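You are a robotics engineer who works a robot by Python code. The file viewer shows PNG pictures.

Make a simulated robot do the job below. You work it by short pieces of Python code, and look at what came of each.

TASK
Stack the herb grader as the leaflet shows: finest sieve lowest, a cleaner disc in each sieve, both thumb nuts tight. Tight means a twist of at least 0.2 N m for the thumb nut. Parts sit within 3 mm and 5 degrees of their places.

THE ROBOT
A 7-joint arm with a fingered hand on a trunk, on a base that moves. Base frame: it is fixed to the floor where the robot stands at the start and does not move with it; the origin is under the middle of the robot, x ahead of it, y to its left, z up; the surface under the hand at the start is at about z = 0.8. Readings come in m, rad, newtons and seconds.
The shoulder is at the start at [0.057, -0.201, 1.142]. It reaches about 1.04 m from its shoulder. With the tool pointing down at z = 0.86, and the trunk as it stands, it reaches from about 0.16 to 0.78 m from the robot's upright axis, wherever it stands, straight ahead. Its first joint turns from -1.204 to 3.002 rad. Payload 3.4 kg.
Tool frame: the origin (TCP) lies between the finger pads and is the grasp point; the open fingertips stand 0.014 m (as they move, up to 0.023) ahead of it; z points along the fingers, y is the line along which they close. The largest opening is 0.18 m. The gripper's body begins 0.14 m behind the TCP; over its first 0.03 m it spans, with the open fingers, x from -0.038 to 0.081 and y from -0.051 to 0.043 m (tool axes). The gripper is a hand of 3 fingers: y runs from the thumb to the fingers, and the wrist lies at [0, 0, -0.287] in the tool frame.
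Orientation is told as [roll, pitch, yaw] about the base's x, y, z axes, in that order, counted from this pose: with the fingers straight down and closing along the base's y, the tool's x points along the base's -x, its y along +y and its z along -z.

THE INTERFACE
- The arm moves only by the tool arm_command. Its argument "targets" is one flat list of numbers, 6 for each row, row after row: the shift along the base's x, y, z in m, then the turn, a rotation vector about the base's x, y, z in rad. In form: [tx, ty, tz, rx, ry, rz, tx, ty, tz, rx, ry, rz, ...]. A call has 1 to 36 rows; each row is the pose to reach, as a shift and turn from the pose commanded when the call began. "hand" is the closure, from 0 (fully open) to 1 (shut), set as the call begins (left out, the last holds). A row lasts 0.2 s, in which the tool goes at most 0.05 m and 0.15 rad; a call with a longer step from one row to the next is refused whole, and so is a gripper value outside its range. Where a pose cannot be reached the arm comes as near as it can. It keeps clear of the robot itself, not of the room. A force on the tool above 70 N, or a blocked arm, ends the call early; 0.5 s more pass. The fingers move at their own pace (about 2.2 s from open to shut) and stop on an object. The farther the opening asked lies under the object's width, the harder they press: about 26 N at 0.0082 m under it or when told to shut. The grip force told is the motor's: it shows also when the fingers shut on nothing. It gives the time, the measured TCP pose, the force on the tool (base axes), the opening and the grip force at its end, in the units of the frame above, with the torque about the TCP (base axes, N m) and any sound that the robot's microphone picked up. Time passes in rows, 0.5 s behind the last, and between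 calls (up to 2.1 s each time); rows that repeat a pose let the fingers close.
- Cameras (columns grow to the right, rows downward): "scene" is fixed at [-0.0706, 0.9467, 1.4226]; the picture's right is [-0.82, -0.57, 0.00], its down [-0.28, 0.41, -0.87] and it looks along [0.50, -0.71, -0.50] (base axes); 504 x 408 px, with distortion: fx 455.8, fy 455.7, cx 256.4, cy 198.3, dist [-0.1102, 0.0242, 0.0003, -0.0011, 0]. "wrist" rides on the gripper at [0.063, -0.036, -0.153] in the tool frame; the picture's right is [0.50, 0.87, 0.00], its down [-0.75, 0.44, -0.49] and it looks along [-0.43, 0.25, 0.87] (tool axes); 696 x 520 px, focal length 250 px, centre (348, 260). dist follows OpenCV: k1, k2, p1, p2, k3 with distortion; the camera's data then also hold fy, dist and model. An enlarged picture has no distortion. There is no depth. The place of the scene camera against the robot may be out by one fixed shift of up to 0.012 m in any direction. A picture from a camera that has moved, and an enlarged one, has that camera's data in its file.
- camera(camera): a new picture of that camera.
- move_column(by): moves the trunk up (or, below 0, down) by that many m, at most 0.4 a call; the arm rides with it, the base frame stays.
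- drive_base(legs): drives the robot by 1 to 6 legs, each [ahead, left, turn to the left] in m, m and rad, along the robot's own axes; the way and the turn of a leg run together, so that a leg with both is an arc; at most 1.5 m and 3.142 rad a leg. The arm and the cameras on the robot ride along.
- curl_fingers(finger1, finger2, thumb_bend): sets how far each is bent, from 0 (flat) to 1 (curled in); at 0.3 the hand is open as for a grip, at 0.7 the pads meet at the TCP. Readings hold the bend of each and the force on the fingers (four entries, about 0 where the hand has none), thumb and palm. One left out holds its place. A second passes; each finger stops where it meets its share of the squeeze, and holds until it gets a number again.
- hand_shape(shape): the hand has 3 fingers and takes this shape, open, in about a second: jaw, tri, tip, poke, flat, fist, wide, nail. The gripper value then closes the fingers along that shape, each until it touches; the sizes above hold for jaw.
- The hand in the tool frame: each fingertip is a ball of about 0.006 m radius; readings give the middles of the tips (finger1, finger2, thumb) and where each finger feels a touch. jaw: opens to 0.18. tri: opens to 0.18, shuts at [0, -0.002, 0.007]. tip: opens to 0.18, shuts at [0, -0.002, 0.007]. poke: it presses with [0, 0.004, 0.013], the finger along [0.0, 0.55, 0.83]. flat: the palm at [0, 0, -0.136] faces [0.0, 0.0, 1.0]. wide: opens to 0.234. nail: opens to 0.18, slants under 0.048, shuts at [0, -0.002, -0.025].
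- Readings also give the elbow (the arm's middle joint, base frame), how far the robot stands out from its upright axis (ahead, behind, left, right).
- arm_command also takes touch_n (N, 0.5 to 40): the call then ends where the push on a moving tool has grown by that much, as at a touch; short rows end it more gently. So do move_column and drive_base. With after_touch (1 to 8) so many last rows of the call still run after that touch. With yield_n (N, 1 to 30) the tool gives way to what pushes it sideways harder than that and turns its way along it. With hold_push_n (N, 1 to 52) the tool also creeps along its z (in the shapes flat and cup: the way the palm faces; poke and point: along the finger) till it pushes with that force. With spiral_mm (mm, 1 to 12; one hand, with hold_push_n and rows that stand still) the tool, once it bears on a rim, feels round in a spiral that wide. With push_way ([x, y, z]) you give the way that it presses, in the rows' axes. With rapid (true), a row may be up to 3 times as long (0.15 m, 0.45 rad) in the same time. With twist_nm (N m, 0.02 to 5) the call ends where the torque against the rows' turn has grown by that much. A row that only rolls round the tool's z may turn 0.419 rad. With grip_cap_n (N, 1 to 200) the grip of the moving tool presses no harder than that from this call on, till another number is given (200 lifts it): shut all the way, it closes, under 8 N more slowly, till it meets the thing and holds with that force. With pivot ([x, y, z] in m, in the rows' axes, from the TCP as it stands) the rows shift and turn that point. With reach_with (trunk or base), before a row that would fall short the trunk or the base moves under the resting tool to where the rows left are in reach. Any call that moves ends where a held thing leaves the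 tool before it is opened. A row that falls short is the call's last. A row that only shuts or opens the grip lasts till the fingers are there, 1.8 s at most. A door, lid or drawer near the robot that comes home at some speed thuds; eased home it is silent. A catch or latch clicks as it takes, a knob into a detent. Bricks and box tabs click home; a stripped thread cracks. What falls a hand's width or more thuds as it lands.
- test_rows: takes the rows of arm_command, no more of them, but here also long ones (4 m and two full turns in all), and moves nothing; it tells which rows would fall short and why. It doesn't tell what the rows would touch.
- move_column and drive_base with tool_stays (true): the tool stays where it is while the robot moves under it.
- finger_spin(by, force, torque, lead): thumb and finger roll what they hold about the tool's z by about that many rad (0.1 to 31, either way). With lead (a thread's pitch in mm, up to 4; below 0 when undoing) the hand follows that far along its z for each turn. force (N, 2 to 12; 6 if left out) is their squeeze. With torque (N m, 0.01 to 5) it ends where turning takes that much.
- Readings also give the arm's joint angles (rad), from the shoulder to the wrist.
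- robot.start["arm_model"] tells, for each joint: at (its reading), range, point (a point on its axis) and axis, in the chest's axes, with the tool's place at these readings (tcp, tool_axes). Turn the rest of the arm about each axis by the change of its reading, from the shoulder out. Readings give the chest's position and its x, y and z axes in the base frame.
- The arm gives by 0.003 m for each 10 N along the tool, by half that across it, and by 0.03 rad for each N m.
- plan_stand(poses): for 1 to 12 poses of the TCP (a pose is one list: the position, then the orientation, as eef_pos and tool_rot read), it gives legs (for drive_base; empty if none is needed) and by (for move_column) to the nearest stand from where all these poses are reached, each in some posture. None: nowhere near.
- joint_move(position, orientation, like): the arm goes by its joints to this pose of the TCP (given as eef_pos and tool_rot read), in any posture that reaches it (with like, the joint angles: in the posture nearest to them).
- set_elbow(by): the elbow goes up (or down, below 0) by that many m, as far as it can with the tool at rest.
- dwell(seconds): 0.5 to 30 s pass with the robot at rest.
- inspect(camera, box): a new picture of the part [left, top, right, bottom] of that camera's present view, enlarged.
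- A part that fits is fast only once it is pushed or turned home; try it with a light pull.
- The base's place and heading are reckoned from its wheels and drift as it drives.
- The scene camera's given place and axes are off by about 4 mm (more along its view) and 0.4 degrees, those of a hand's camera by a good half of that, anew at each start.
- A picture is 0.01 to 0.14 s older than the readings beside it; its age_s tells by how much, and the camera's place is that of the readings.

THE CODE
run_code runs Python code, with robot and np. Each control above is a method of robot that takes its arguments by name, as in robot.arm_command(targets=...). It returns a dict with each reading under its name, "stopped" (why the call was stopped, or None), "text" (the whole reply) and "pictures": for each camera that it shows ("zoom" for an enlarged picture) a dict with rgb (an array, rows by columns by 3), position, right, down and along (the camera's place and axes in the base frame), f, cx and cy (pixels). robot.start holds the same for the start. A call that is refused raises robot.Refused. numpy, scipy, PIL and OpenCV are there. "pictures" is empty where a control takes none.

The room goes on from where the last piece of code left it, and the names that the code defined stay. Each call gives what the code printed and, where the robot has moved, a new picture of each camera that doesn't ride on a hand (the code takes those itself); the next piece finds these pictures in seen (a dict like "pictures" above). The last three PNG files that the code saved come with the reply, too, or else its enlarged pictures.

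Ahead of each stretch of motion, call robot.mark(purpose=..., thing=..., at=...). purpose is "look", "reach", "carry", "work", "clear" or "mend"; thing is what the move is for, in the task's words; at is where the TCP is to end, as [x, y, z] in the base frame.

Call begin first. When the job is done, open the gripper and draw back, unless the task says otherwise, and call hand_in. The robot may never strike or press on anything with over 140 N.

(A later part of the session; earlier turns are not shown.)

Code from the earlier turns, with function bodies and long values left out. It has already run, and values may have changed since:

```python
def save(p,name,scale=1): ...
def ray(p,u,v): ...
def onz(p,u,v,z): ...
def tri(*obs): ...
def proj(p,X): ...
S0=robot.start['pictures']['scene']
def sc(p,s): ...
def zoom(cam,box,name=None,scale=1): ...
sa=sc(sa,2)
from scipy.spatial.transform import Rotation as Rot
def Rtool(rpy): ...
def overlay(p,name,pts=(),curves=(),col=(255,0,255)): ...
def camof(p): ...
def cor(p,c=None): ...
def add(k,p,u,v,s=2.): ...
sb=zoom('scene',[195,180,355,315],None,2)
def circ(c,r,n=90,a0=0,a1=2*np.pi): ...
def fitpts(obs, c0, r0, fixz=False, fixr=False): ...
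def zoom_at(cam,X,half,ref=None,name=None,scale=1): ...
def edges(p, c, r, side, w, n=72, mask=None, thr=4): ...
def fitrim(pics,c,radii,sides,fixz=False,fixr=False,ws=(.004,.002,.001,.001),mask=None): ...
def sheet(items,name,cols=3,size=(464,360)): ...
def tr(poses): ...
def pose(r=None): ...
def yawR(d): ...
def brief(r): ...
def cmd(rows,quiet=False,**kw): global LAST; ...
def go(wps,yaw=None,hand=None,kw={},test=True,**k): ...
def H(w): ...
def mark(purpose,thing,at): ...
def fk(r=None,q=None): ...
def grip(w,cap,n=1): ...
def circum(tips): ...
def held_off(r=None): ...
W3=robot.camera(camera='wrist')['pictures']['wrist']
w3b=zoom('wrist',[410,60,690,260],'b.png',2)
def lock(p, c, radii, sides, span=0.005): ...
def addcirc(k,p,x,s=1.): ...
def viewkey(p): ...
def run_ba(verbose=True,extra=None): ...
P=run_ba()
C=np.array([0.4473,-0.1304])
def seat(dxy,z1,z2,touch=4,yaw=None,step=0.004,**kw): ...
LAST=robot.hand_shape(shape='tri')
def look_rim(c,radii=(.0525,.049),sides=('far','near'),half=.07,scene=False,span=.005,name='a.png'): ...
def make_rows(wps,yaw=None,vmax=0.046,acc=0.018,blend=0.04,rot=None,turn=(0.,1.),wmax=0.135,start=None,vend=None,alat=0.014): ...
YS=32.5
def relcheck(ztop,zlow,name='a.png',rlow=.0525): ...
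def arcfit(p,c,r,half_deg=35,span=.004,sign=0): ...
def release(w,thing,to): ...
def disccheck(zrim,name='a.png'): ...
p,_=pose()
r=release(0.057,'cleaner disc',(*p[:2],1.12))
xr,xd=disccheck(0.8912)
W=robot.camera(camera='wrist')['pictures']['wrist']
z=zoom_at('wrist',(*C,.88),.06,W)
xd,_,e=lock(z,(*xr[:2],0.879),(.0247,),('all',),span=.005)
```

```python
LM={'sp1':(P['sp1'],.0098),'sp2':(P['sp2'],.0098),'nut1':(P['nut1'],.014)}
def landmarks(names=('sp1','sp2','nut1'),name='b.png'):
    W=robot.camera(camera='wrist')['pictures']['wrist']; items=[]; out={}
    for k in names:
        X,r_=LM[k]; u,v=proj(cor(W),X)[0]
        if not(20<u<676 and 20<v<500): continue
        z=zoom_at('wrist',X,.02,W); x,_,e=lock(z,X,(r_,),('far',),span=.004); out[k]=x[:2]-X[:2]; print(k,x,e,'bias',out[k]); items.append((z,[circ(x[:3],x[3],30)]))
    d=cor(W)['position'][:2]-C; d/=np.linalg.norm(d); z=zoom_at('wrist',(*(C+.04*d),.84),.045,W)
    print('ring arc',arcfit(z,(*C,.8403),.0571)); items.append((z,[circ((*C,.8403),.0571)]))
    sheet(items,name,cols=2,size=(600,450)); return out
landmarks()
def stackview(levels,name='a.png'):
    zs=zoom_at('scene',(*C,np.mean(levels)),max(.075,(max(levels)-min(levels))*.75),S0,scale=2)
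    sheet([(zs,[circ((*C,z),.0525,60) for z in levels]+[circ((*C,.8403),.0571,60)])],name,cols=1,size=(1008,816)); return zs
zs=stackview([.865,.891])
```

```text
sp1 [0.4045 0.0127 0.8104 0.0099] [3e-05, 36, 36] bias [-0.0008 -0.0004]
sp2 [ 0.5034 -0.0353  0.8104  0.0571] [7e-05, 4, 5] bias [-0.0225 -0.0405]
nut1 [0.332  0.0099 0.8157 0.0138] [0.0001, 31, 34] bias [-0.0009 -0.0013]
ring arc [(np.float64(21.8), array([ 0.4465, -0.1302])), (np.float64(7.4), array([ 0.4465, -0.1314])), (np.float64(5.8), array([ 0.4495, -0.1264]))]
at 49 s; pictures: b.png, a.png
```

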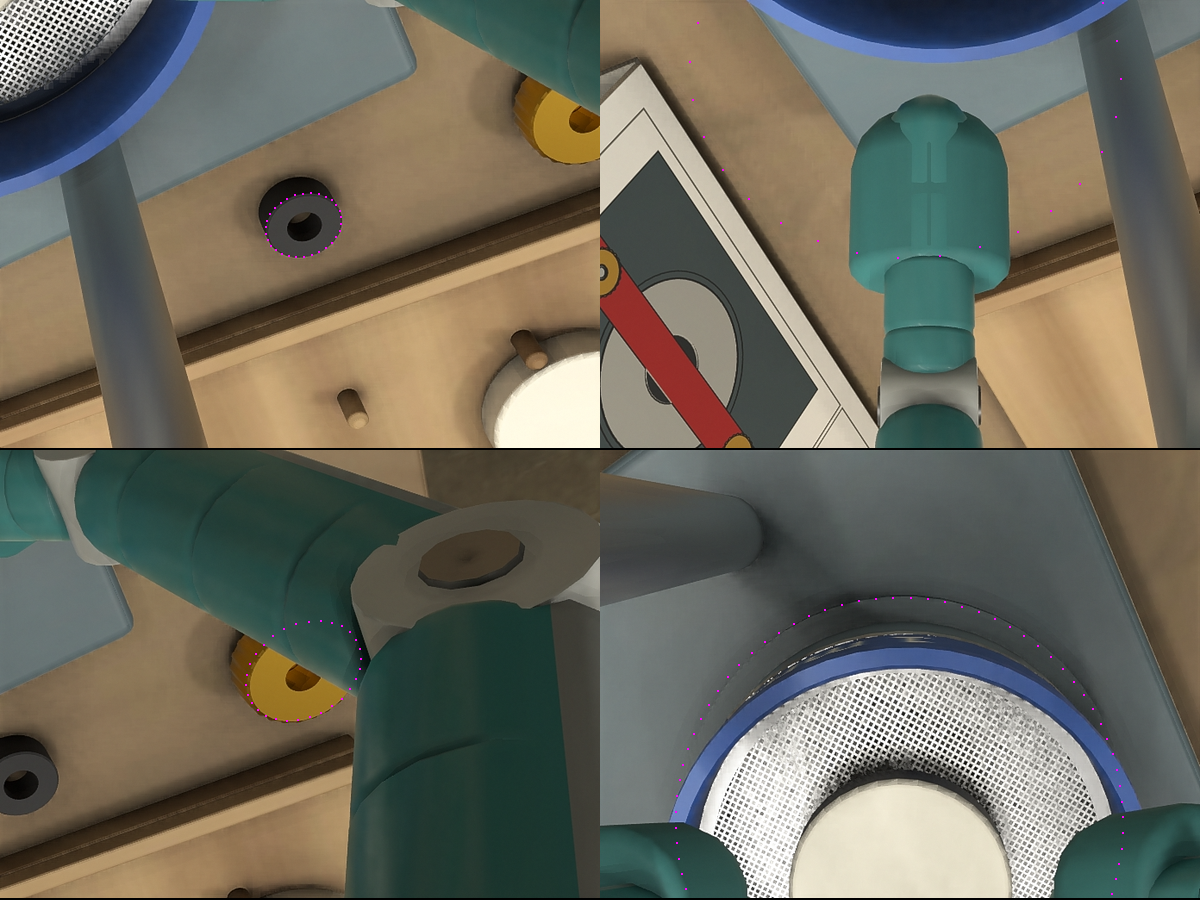

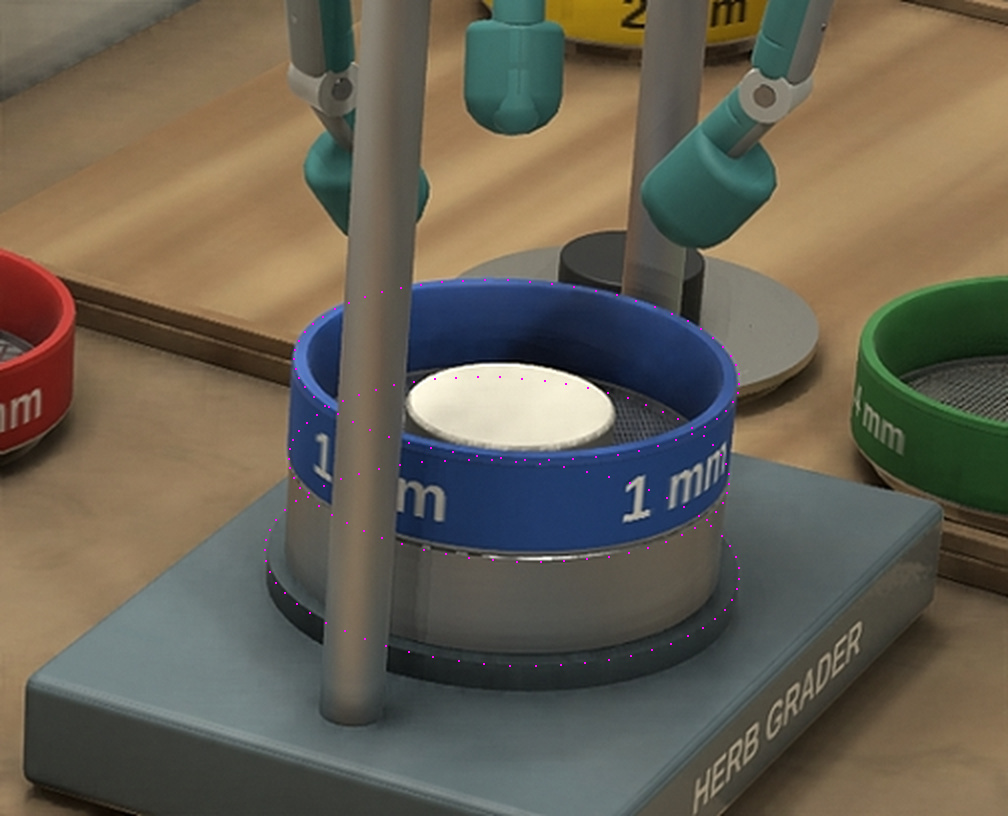

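```python
p,_=pose(); g=np.array([0.3838,-0.324])
mark('reach','green 1.4 mm sieve',(*g,0.835))
go([(*p[:2],1.13),(*g,1.13),(*g,0.885)],yaw=YS,hand=H(0.128),blend=[0.05,0.05])
x,zb=look_rim(np.array([*g,.840]))
```

```text
t 52.8 pos [ 0.3833 -0.324   0.8862] rot [ 0.23  0.17 32.49] F [0.3, -0.3, -0.1] M [0.0, 0.02, -0.02] w 0.1257 gf 0.0 STOP: None
rim [ 0.3829 -0.3249  0.84    0.052   0.0484] [4e-05, 67, 70] rel [-0.0004 -0.0009 -0.0462]
at 53 s; pictures: scene, a.png
```

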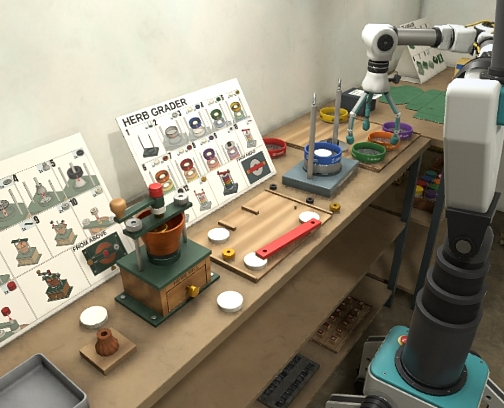

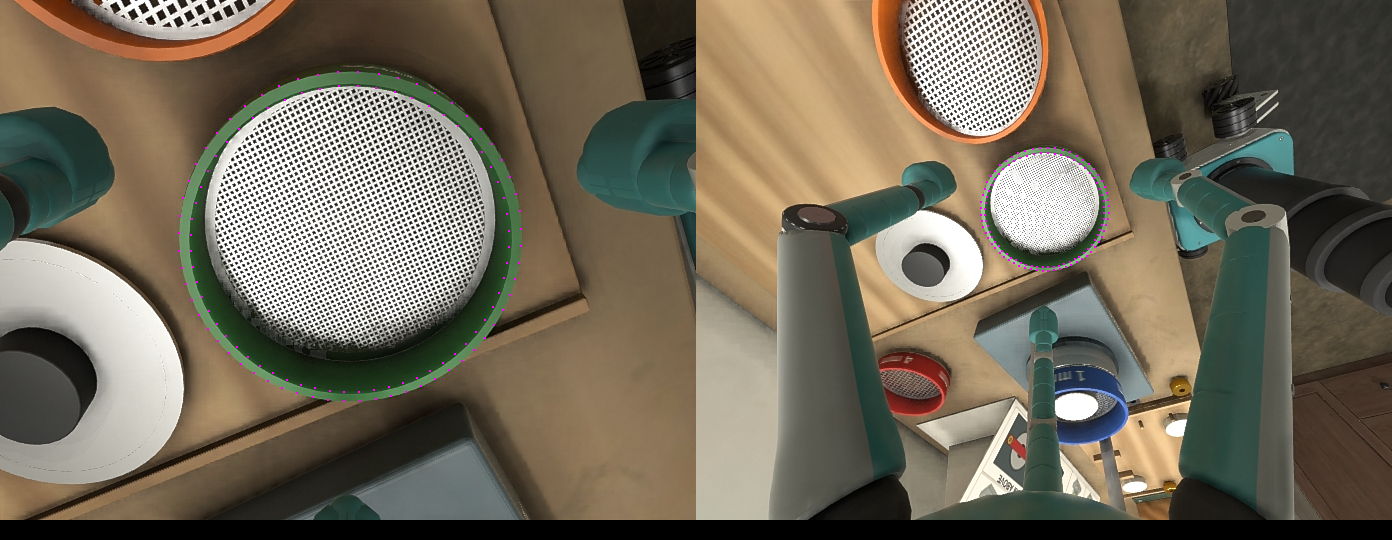

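```python
def scalefix(x,z,r=.05255):
    o=cor(z)['position']; return o+(x[:3]-o)*r/x[3]
def take_sieve(xy,zg,yaw):
    go([(*xy,zg+.025),(*xy,zg)],yaw=yaw,acc=0.010,turn=(0,.5))
    r=grip(0.09,8); o,rad=held_off(); print(o,rad)
    assert 0.053<rad<0.059 and min(r['finger forces'][0],r['finger forces'][1],r['finger forces'][4])>2.5
def hovercheck(zlow,name='a.png'):
    xc,xs,zl,zs=relcheck(pose()[0][2]+.004,zlow,name)
    print('low arc',arcfit(zl,(*C,zlow),.0525)); print('ring arc',arcfit(zl,(*C,.8403),.0571))
    return xc
g=scalefix(x,zb)[:2]
take_sieve(g,0.835,YS)
mark('carry','green 1.4 mm sieve',(*C,0.913))
p,_=pose()
go([(*p[:2],1.14),(*C,1.14),(*C,0.932)],yaw=YS,blend=[0.06,0.04])
xc=hovercheck(0.891)
```

```text
t 54.1 pos [ 0.3831 -0.3245  0.8334] rot [-0.06 -0.23 32.31] F [0.1, -0.1, -0.4] M [0.01, 0.03, 0.01] w 0.1257 gf 0.1 STOP: None
t 55.5 pos [ 0.3829 -0.3243  0.8332] rot [-0.06 -0.23 32.31] F [0.3, 0.6, 0.1] M [0.0, 0.03, 0.01] w 0.0962 gf 8.0 STOP: None
ff [7.1, 7.2, 0.1, 0.0, 8.0, 0.0] tips [[0.0496, 0.0296, 0.0069], [-0.0473, 0.0275, 0.0074], [0.0, -0.0525, 0.0067]]
[-0.0028  0.0012] 0.055023553030284715
t 60.1 pos [ 0.4503 -0.1327  0.9331] rot [-0.11  0.29 32.83] F [-0.8, -0.5, -1.4] M [-0.01, 0.01, 0.03] w 0.0963 gf 8.0 STOP: None
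held wrist [ 0.4514 -0.1308  0.9348] [0.00018, 46, 63] rel [0.0011 0.0019 0.0017]
held scene [ 0.4537 -0.1372  0.9348  0.0527  0.0494] [0.0002, 23, 29] lateral diff 0.0017332828157546093
low arc [(np.float64(32.5), array([ 0.4441, -0.1316])), (np.float64(21.2), array([ 0.4475, -0.1276])), (np.float64(19.5), array([ 0.4477, -0.1264]))]
ring arc [(np.float64(25.7), array([ 0.4463, -0.1308])), (np.float64(6.5), array([ 0.4491, -0.1266])), (np.float64(5.7), array([ 0.4473, -0.1328]))]
at 60 s; pictures: scene, a.png
```

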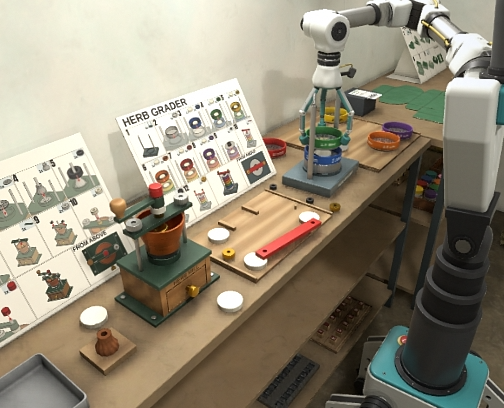

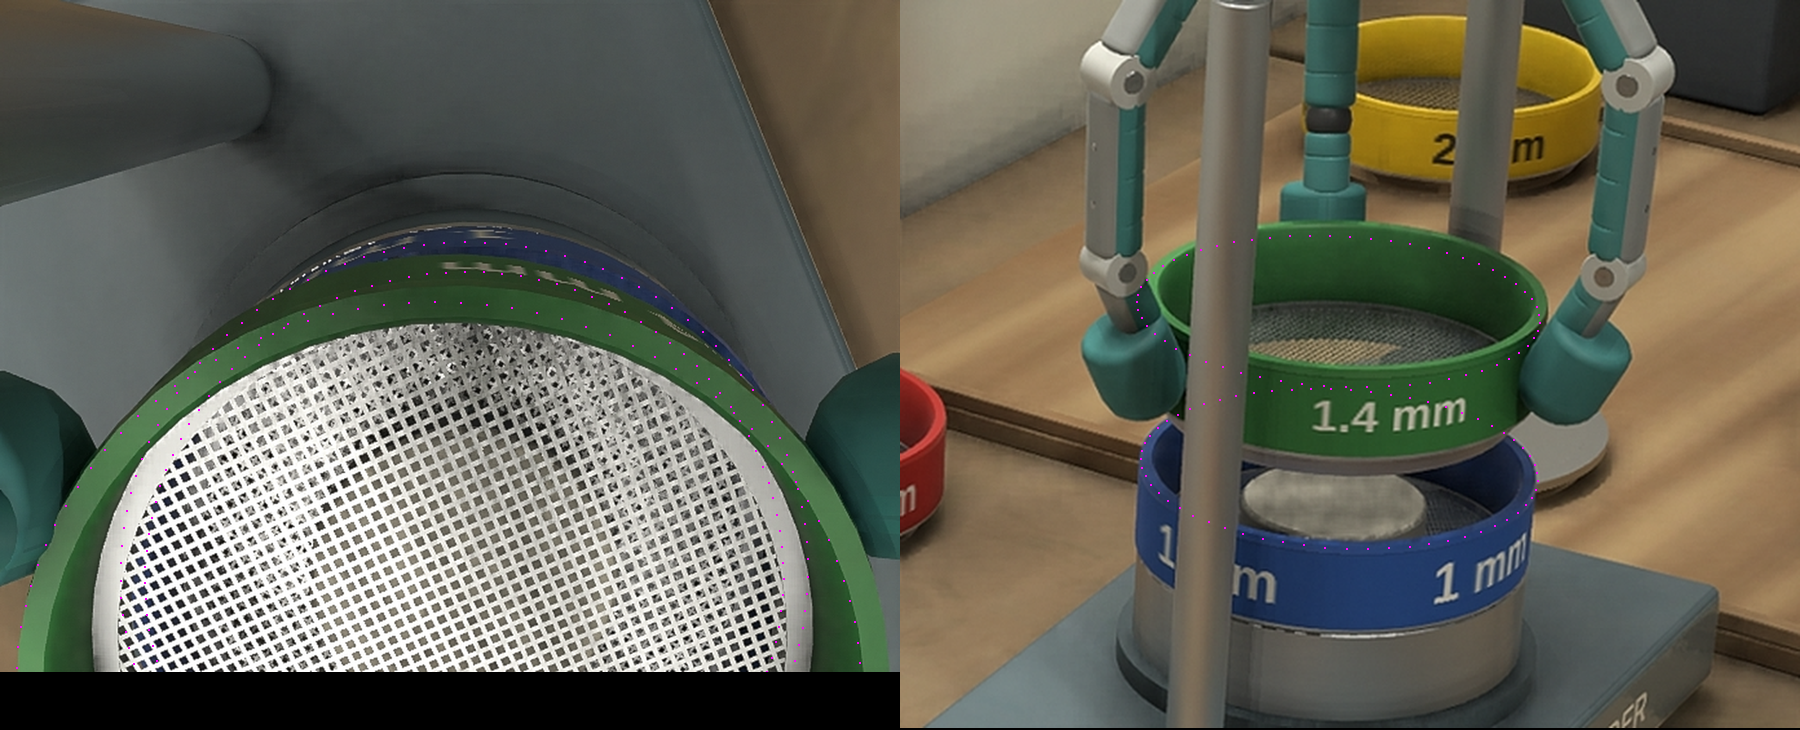

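```python
def lock3(z,c,radii=(.0525,.0488),sides=('far','near'),dz=.004,span=.004):
    best=None
    for d in np.linspace(-dz,dz,5):
        x,_,e=lock(z,np.array(c)+[0,0,d],radii,sides,span=span)
        if best is None or e[1]>best[1][1]: best=(x,e)
    x,e=best; return scalefix(x,z,radii[0]+.00005),e
def hovercheck(zlow,name='a.png'):
    p,_=pose(); c=np.array([*(p[:2]+held_off()[0]),p[2]+.005])
    W=robot.camera(camera='wrist')['pictures']['wrist']; z=zoom_at('wrist',c,.065,W,scale=1.3)
    xc,e=lock3(z,c); print('held wrist',xc,e,'rel',xc-p,'tips',held_off()[0])
    d=cor(W)['position'][:2]-C; d/=np.linalg.norm(d); zl=zoom_at('wrist',(*(C+.045*d),(zlow+.84)/2),.045,W,scale=1.5)
    ra=arcfit(zl,(*C,.8403),.0571); print('ring arc',ra)
    zs=zoom_at('scene',xc-[0,0,.02],.07,S0,scale=1.5)
    sheet([(z,[circ(xc,.0525,90),circ(xc,.0488,90),circ((*ra[0][1],.8403),.0571,90)]),(zs,[circ((*C,zlow),.0525,60),circ(xc,.0525,60)])],name,cols=2,size=(900,730))
    return xc,ra[0][1]
xc,cr=hovercheck(0.891)
```

```text
held wrist [ 0.4489 -0.1321  0.939 ] [4e-05, 69, 71] rel [-0.0014  0.0006  0.0059] tips [-0.0028  0.0012]
ring arc [(np.float64(26.9), array([ 0.4465, -0.1308])), (np.float64(8.3), array([ 0.4491, -0.1266])), (np.float64(8.2), array([ 0.4467, -0.132 ]))]
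at 60 s; pictures: a.png
```

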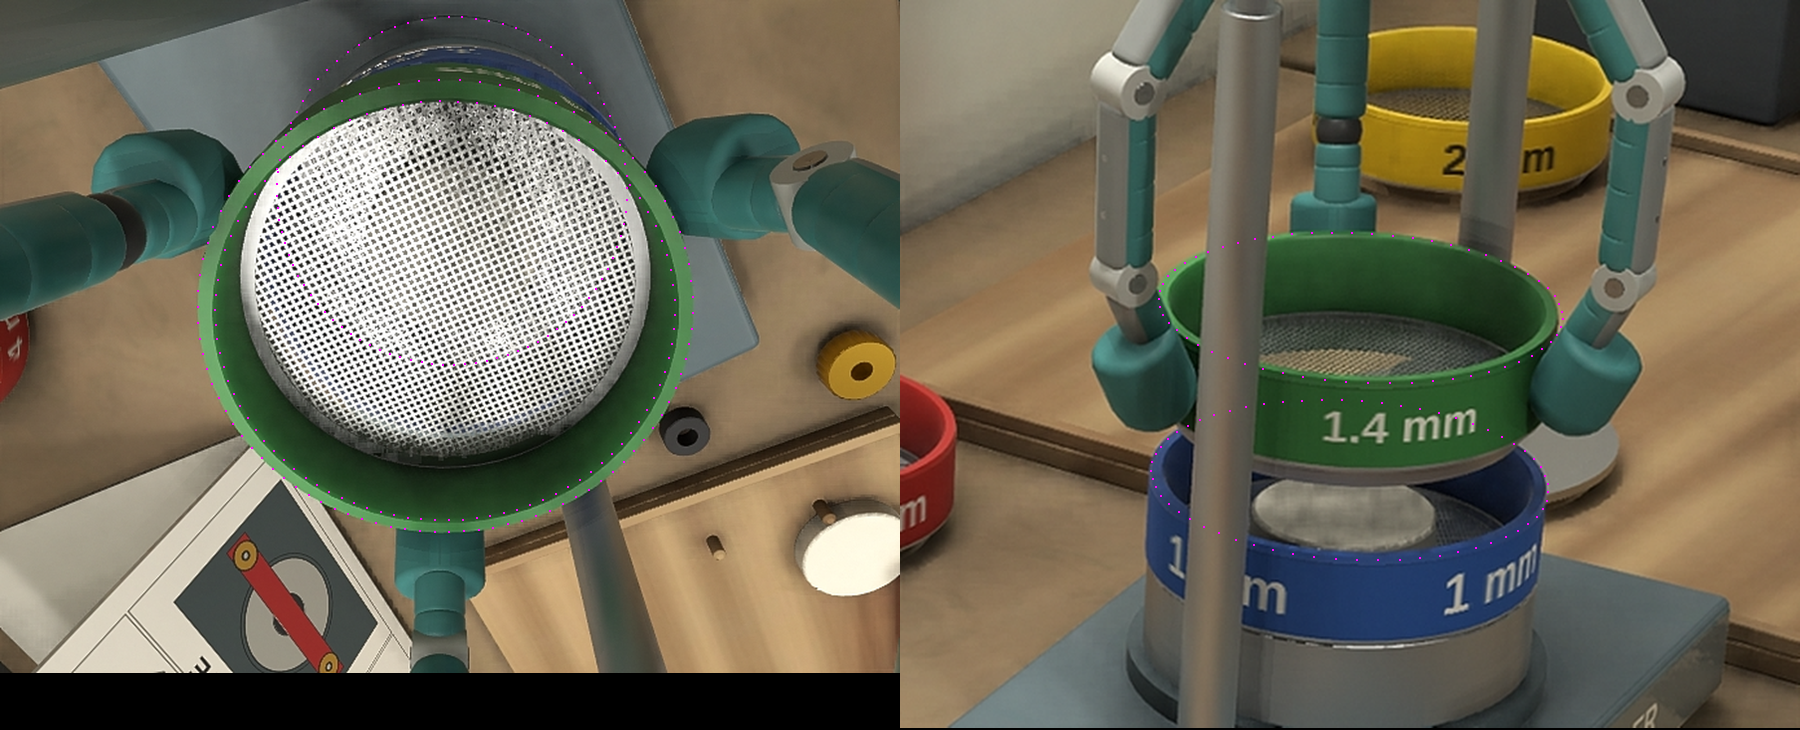

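```python
r=seat(np.array([0.4467,-0.1302])-xc[:2],0.922,0.904,touch=4,yaw=YS)
xc,cr=hovercheck(0.891)
```

```text
t 62.2 pos [ 0.4469 -0.1289  0.9116] rot [-0.06 -0.34 32.26] F [0.1, -0.7, 0.4] M [-0.01, -0.01, -0.05] w 0.0963 gf 7.7 STOP: stopped in row 8: the force on the tool changed by as much as was asked; the commanded pose now lies on the row's line, as far along as the tool got
held wrist [ 0.4452 -0.1278  0.9176] [4e-05, 68, 71] rel [-0.0017  0.0011  0.006 ] tips [-0.0028  0.0012]
ring arc [(np.float64(22.2), array([ 0.4461, -0.1302])), (np.float64(6.7), array([ 0.4493, -0.1264])), (np.float64(6.6), array([ 0.4465, -0.1316]))]
at 62 s; pictures: scene, a.png
```

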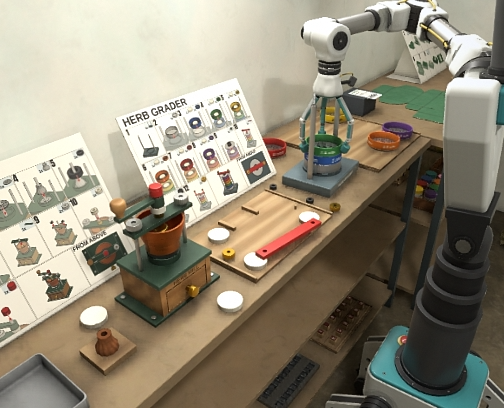

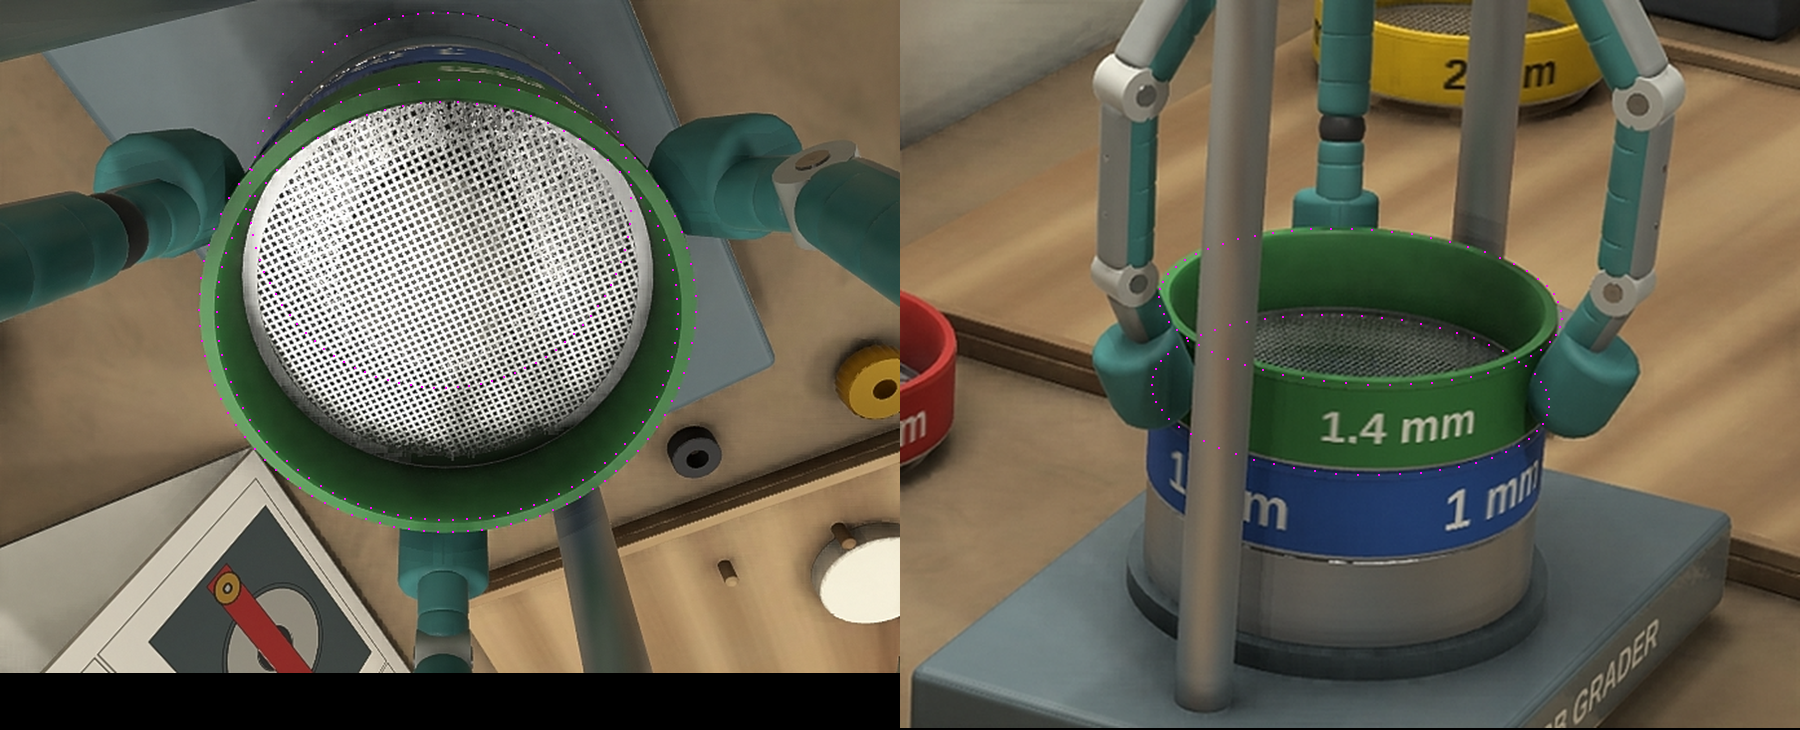

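```python
CMDp=pose()[0].copy(); CMDr=Rot.from_euler('xyz',[0.05,-0.2,32.4],degrees=True)
def cmd(rows,quiet=False,**kw):
    global LAST,CMDp,CMDr
    rows=np.array(rows,float).reshape(-1,6)
    LAST=robot.arm_command(targets=[float(v) for v in np.ravel(rows)],**kw)
    pm,rm=pose()
    if LAST['stopped'] is None and 'hold_push_n' not in kw and 'yield_n' not in kw:
        CMDp=CMDp+rows[-1,:3]; CMDr=Rot.from_rotvec(rows[-1,3:])*CMDr
    elif 'touch_n' in kw and 'hold_push_n' not in kw:
        j=int(np.argmin(np.abs(CMDp[2]+rows[:,2]-pm[2]))); CMDp=CMDp+rows[j,:3]; CMDp[2]=pm[2]; CMDr=Rot.from_rotvec(rows[j,3:])*CMDr
    else: CMDp=pm.copy(); CMDr=rm
    if not quiet: brief(LAST); print('   err',pm-CMDp,np.round(np.degrees((rm*CMDr.inv()).as_rotvec()),2))
    return LAST
def go(wps,yaw=None,hand=None,kw={},test=True,**k):
    rows=make_rows(wps,yaw,start=(CMDp,CMDr),**k)
    if test:
        t=robot.test_rows(targets=[float(v) for v in rows.ravel()])['text']
        if 'every row is in reach' not in t: raise RuntimeError(t)
    a=dict(kw)
    if hand is not None: a['hand']=float(hand)
    return cmd(rows,**a)
def seat(dxy,z1,z2,touch=4,step=0.004,k=0.6,**kw):
    p,_=pose(); dxy=np.array(dxy)+k*(p-CMDp)[:2]; z0=CMDp[2]
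    n1=max(2,int(np.ceil(max(abs(z0-z1),np.linalg.norm(dxy))/step))); rows=[]
    for i in range(1,n1+1): u=i/n1; uu=1-(1-u)**2; rows.append([dxy[0]*uu,dxy[1]*uu,(z1-z0)*u,0,0,0])
    n2=max(1,int(np.ceil((z1-z2)/step)))
    for i in range(1,n2+1): rows.append([*dxy,z1-z0-(z1-z2)*i/n2,0,0,0])
    return cmd(rows,touch_n=touch,**kw)
cmd([[0.0004,-0.001,0,0,0,0],[0.0008,-0.002,0,0,0,0]])
xc,cr=hovercheck(0.891)
```

```text
t 63.6 pos [ 0.4478 -0.1303  0.9108] rot [-0.06 -0.34 32.26] F [-0.1, 1.0, 1.7] M [-0.04, -0.01, 0.0] w 0.0963 gf 8.3 STOP: None
   err [ 0.0001  0.0006 -0.0008] [-0.01 -0.18 -0.14]
held wrist [ 0.4469 -0.1306  0.9182] [5e-05, 68, 70] rel [-0.0009 -0.0003  0.0074] tips [-0.0025  0.0017]
ring arc [(np.float64(24.0), array([ 0.4473, -0.1314])), (np.float64(9.0), array([ 0.4491, -0.1264])), (np.float64(7.7), array([ 0.4481, -0.133 ]))]
at 64 s; pictures: scene, a.png
```

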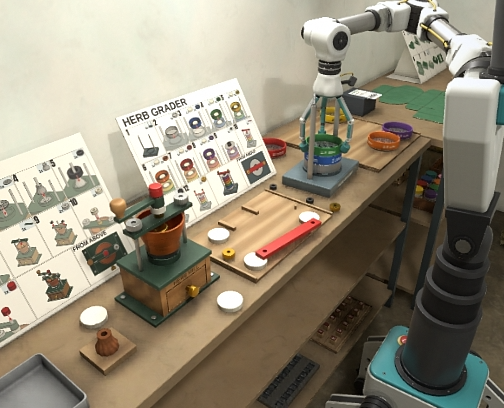

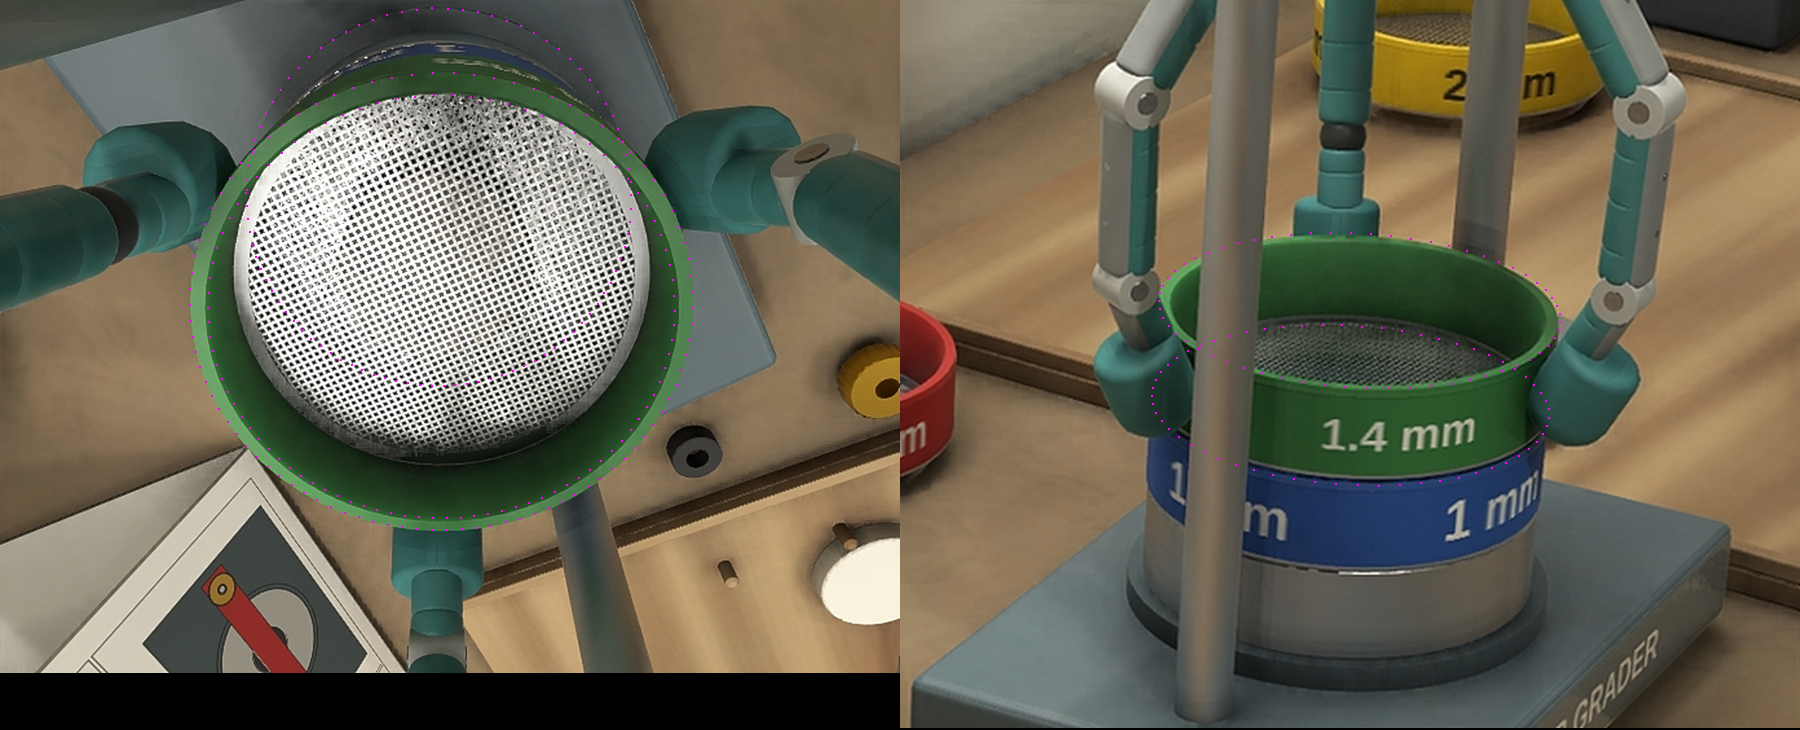

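```python
q=cor(sb)
for nm,uv in {'rest2 a':(161,247),'rest2 b':(178,238),'rest2 c':(270,279),'rest2 d':(253,290),'rest1 a':(301,157),'rest1 b':(316,148),'rest1 c':(405,186),'rest1 d':(390,195)}.items(): print(nm,onz(q,*uv,.818))
print(tri((cor(sb),270,279),(cor(w3b),670,673)), tri((cor(sb),253,290),(cor(w3b),700,679)))
p,_=pose(); release(0.125,'green 1.4 mm sieve',(*p[:2],1.12))
d=P['d1'][:2]
mark('reach','cleaner disc',(*d,0.8235))
go([(*p[:2],1.135),(0.455,0.06,1.135),(*d,1.0),(*d,0.875)],yaw=60,blend=[0.05,0.08,0.07],turn=(.35,.9))
print(LAST['joint angles'],LAST['elbow'])
x,zd=look_rim(np.array([*d,.819]),(.0248,),('all',),half=.06)
```

```text
rest2 a [0.5288 0.2437 0.818 ]
rest2 b [0.5274 0.2346 0.818 ]
rest2 c [0.4788 0.2372 0.818 ]
rest2 d [0.4796 0.2472 0.818 ]
rest1 a [0.5246 0.1552 0.818 ]
rest1 b [0.5238 0.1455 0.818 ]
rest1 c [0.475  0.1492 0.818 ]
rest1 d [0.4761 0.1586 0.818 ]
(array([0.4787, 0.2356, 0.8165]), [0.0012, 0.0012]) (array([0.4796, 0.2465, 0.8173]), [0.0005, 0.0005])
t 65.0 pos [ 0.4474 -0.131   0.9113] rot [ 0.06 -0.34 32.26] F [0.5, 0.0, 0.1] M [0.02, 0.02, 0.02] w 0.1238 gf 0.1 STOP: None
   err [-0.0003 -0.0001 -0.0003] [ 0.08 -0.12 -0.14]
t 70.3 pos [0.4903 0.2861 0.8749] rot [-0.11  0.34 59.87] F [-1.2, -0.3, -0.4] M [0.01, 0.0, 0.0] w 0.1238 gf 0.0 STOP: None
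   err [-0.001  -0.0005 -0.0001] [-0.35  0.07 -0.13]
[1.899, -0.304, -1.848, 0.997, -1.218, 1.408, 1.766] [0.4058, -0.057, 1.2133]
rim [0.4931 0.2873 0.819  0.0247] [2e-05, 72, 72] rel [ 0.0028  0.0012 -0.0559]
at 70 s; pictures: scene, a.png
```

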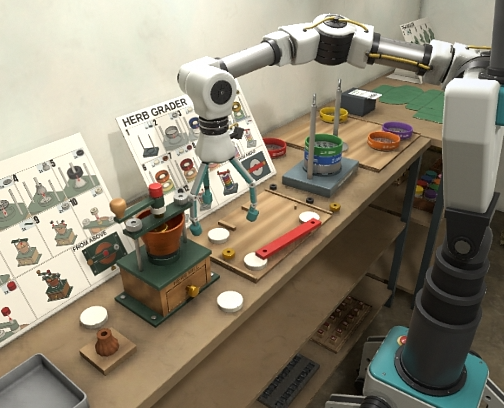

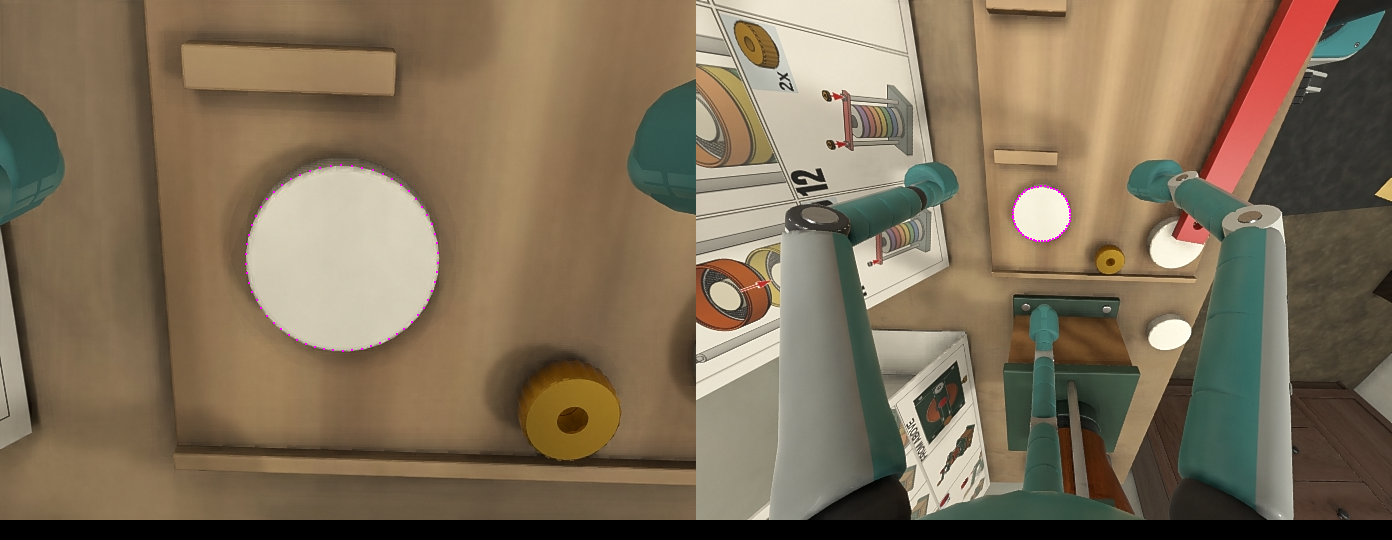

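```python
wbar=zoom('wrist',[440,0,696,290],None,1.5); save(wbar,'b.png')
def take_disc(d,zg,yaw):
    go([(*d,zg+.026),(*d,zg)],yaw=yaw,hand=H(0.066),acc=0.008,vmax=0.014,turn=(0,.5))
    r=grip(0.035,6); o,rad=held_off(); print(o,rad)
    assert 0.027<rad<0.032 and min(r['finger forces'][0],r['finger forces'][1],r['finger forces'][4])>2
def disccheck(zrim,name='a.png'):
    p,_=pose(); W=robot.camera(camera='wrist')['pictures']['wrist']
    z=zoom_at('wrist',(*C,zrim+.005),.068,W,scale=1.3)
    xr,e=lock3(z,(*C,zrim),dz=.002); print('rim',xr,e)
    xd,_,e=lock(z,(*(p[:2]+held_off()[0]),p[2]-.0045),(.0247,),('far',),span=.003); print('disc',xd,e,'rel',xd[:3]-p,'tips',held_off())
    d=cor(W)['position'][:2]-C; d/=np.linalg.norm(d); zl=zoom_at('wrist',(*(C+.045*d),.85),.045,W,scale=1.5)
    ra=arcfit(zl,(*C,.8403),.0571); print('ring arc',ra[0],'rim off ring',xr[:2]-ra[0][1])
    zs=zoom_at('scene',(*C,zrim+.005),.07,S0,scale=1.3)
    cur=[circ(xr[:3],.0525,60),circ(xr[:3],.0488,60),circ(xd[:3],xd[3],40)]
    sheet([(z,cur),(zs,cur)],name,cols=2,size=(800,650)); print('shift',xr[:2]-xd[:2]); return xr,xd
take_disc(x[:2]+[0,0.0005],0.8238,60)
mark('carry','cleaner disc',(*C,0.91))
p,_=pose()
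go([(*p[:2],0.95),(0.455,0.04,1.125),(*C,1.125),(*C,0.945)],yaw=YS,blend=[0.07,0.07,0.04],turn=(.15,.7))
xr,xd=disccheck(0.9175)
```

```text
t 72.1 pos [0.4935 0.2872 0.8235] rot [-0.11  0.34 59.87] F [0.0, 0.4, 0.3] M [0.01, -0.01, 0.02] w 0.0655 gf 0.1 STOP: None
   err [ 0.0004 -0.0006 -0.0003] [-0.35  0.07 -0.13]
t 73.0 pos [0.4937 0.2871 0.8234] rot [-0.11  0.34 59.87] F [-0.4, 0.1, 0.5] M [0.01, -0.04, 0.02] w 0.0458 gf 6.6 STOP: None
   err [ 0.0006 -0.0007 -0.0004] [-0.35  0.07 -0.13]
ff [4.8, 4.9, 0.1, 0.0, 5.0, 0.0] tips [[0.026, 0.0154, 0.0076], [-0.0253, 0.0145, 0.0074], [-0.0005, -0.0275, 0.0074]]
[-0.0016  0.0002] 0.02898389464767959
t 78.4 pos [ 0.4471 -0.1319  0.9431] rot [ 0.17  0.17 32.72] F [0.8, -0.3, -0.5] M [-0.01, 0.0, 0.02] w 0.0467 gf 6.0 STOP: None
   err [-0.0002 -0.0015 -0.0019] [0.05 0.24 0.22]
rim [ 0.4477 -0.1296  0.9175] [6e-05, 44, 55]
disc [ 0.448  -0.1311  0.9386  0.0252] [0.00012, 33, 42] rel [ 0.0009  0.0008 -0.0045] tips (array([-0.0008,  0.0009]), np.float64(0.02871978017078173))
ring arc (np.float64(29.1), array([ 0.4479, -0.13  ])) rim off ring [-0.0002  0.0004]
shift [-0.0003  0.0015]
at 78 s; pictures: scene, b.png, a.png
```

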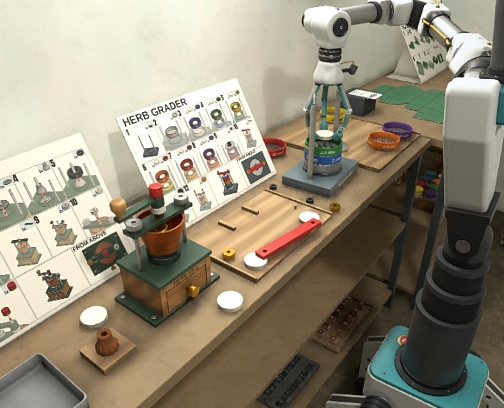

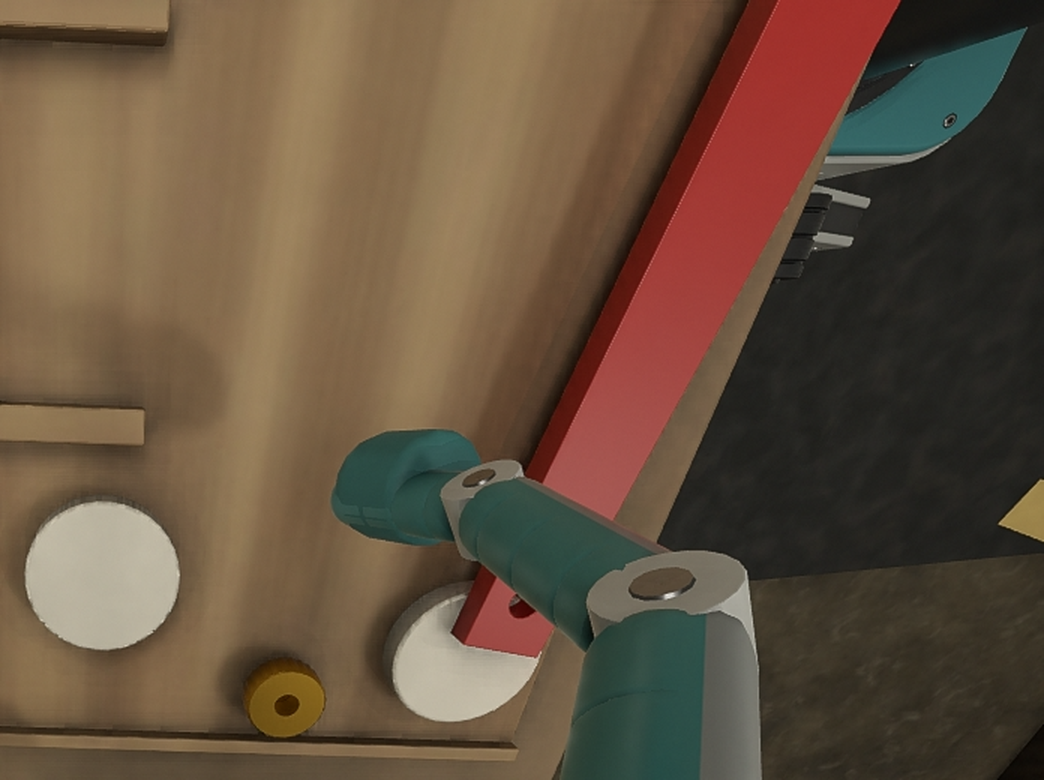

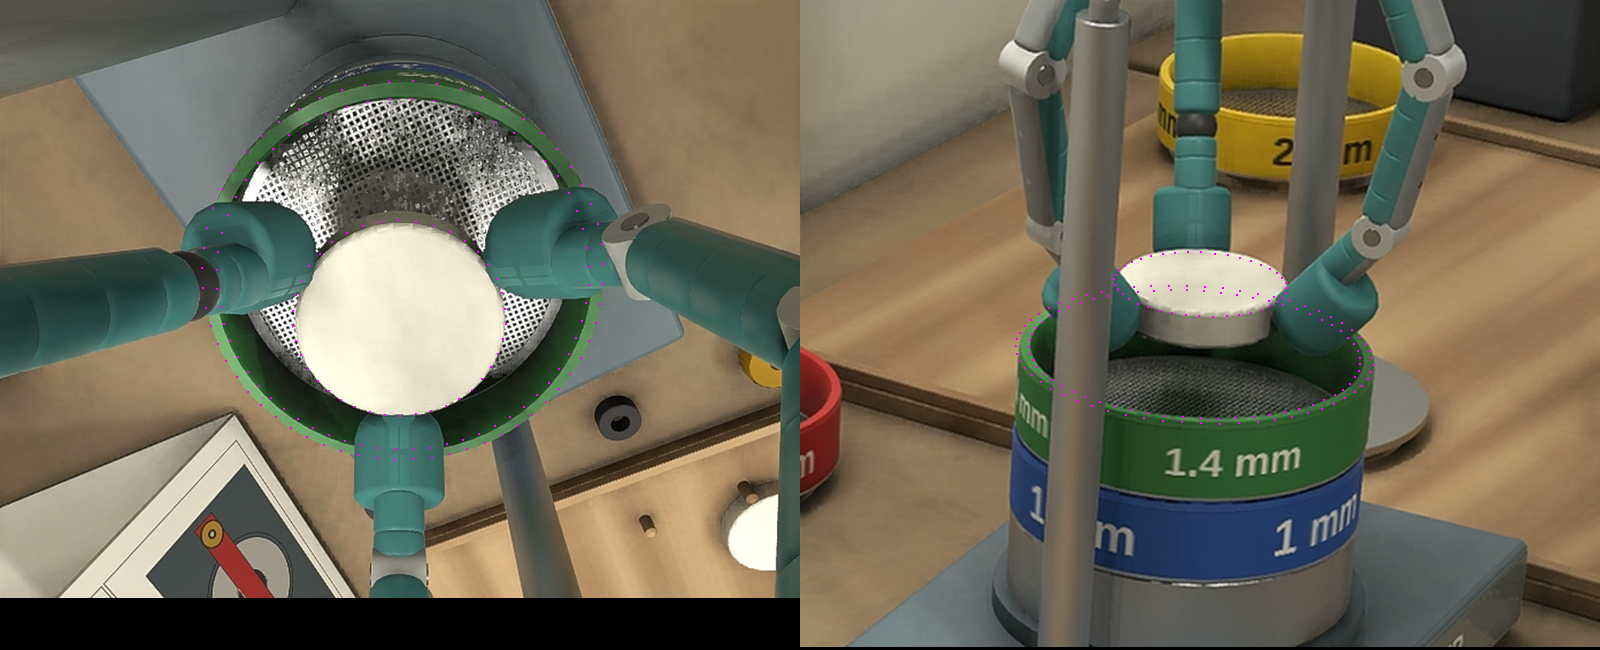

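```python
r=seat(xr[:2]-xd[:2],0.931,0.906,touch=2.0,step=0.005); print(r['finger forces'])
assert pose()[0][2]<0.913
p,_=pose(); r=release(0.0515,'cleaner disc',(*p[:2],1.12)); print(r['finger forces'],r['fingertips'])
xr,xd=disccheck(0.9175)
```

```text
t 81.0 pos [ 0.448  -0.1298  0.9102] rot [ 0.17  0.17 32.72] F [-0.3, 0.8, 0.8] M [-0.03, 0.01, 0.03] w 0.0463 gf 6.4 STOP: stopped in row 9: the force on the tool changed by as much as was asked; the commanded pose now lies on the row's line, as far along as the tool got
   err [ 0.0011 -0.      0.    ] [0.05 0.24 0.22]
[5.1, 5.0, 0.0, 0.1, 4.9, 0.0]
t 82.0 pos [ 0.4483 -0.13    0.9102] rot [ 0.17  0.17 32.72] F [0.1, 0.7, 1.0] M [0.01, 0.05, 0.01] w 0.0511 gf 0.0 STOP: None
   err [ 0.0014 -0.0002  0.    ] [0.05 0.24 0.22]
[1.6, 1.4, 0.1, 0.0, 0.0, 0.0] [[0.0275, 0.0155, 0.0064], [-0.026, 0.0158, 0.0072], [0.0007, -0.0305, 0.0068]]
rim [ 0.4464 -0.131   0.9166] [7e-05, 49, 65]
disc [ 0.4467 -0.133   0.9057  0.0254] [0.00039, 20, 39] rel [-0.0016 -0.003  -0.0045] tips (array([-0.0007, -0.0001]), np.float64(0.03082790382661494))
ring arc (np.float64(28.0), array([ 0.4465, -0.1318])) rim off ring [-0.0001  0.0008]
shift [-0.0003  0.002 ]
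at 82 s; pictures: scene, a.png
```

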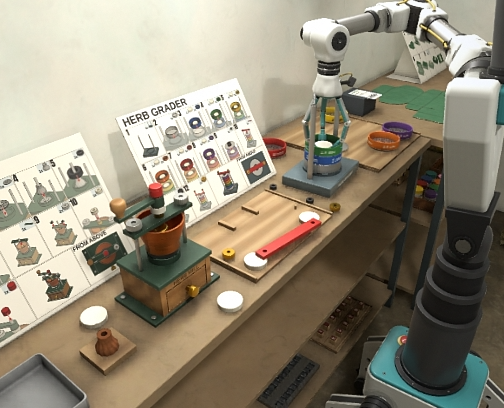

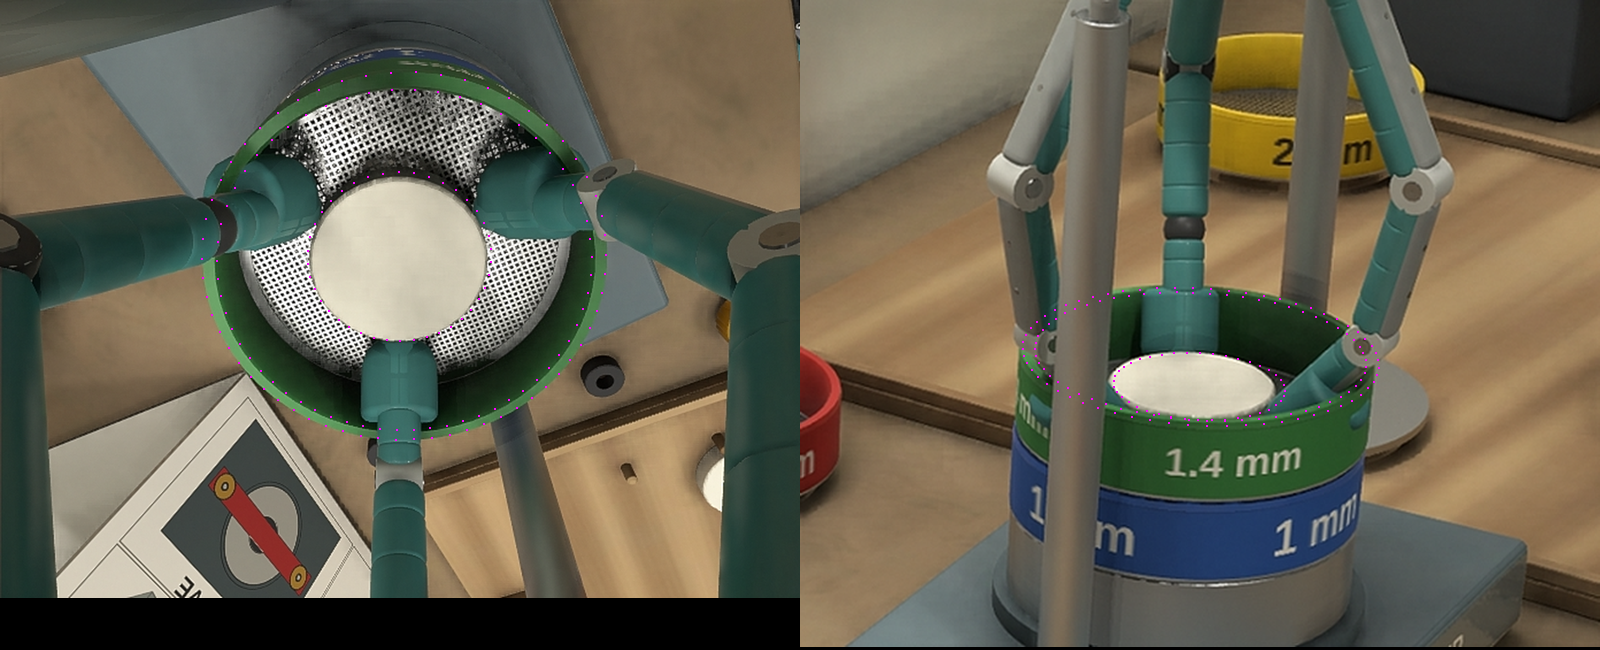

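```python
w3s=sc(W3,1.5)
print('box bottom corners',onz(cor(w3s),124,385,.801),onz(cor(w3s),92,315,.801),onz(cor(sa),655,207,.801), 'top',tri((cor(w3s),75,411),(cor(sa),517,88)))
y=np.array([0.6286,-0.572]); p=CMDp.copy()
mark('reach','yellow 2 mm sieve',(*y,0.835))
go([(*p[:2],0.965)],vend=0.06,acc=0.010)
W=robot.camera(camera='wrist')['pictures']['wrist']; z=zoom_at('wrist',(*C,.91),.066,W,scale=1.3)
xr,e=lock3(z,(*C,.917),dz=.002); xd,_,e=lock(z,(*xr[:2],xr[2]-.012),(.0247,),('far',),span=.004); print('rim',xr,'disc',xd,e,'off',xd[:2]-xr[:2])
sheet([(z,[circ(xr,.0525),circ(xd[:3],xd[3])])],'b.png',cols=1,size=(696,520))
assert np.linalg.norm(xd[:2]-xr[:2])<0.0028 and e[1]>25
go([(*p[:2],1.13),(0.53,-0.36,1.13),(*y,0.99),(*y,0.885)],yaw=YS,hand=H(0.128),blend=[0.05,0.09,0.06])
x,zb=look_rim(np.array([*y,.839]))
```

```text
box bottom corners [ 0.6648 -0.6923  0.801 ] [ 0.5598 -0.6843  0.801 ] [ 0.5709 -0.7256  0.801 ] top (array([ 0.6589, -0.6812,  0.8776]), [0.0011, 0.0011])
t 83.2 pos [ 0.4483 -0.1303  0.9638] rot [ 0.17  0.06 32.72] F [-0.6, -0.1, 0.0] M [0.02, -0.01, 0.01] w 0.0526 gf 0.0 STOP: None
   err [ 0.0014 -0.0005 -0.0012] [0.11 0.14 0.22]
rim [ 0.4459 -0.1304  0.9185] disc [ 0.4477 -0.1309  0.9065  0.0252] [0.00038, 20, 37] off [ 0.0017 -0.0005]
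Traceback (most recent call last):
  File "code41", line 10, in <module>
    assert np.linalg.norm(xd[:2]-xr[:2])<0.0028 and e[1]>25
           ^^^^^^^^^^^^^^^^^^^^^^^^^^^^^^^^^^^^^^^^^^^^^^^^
AssertionError
at 83 s; pictures: scene, b.png
```

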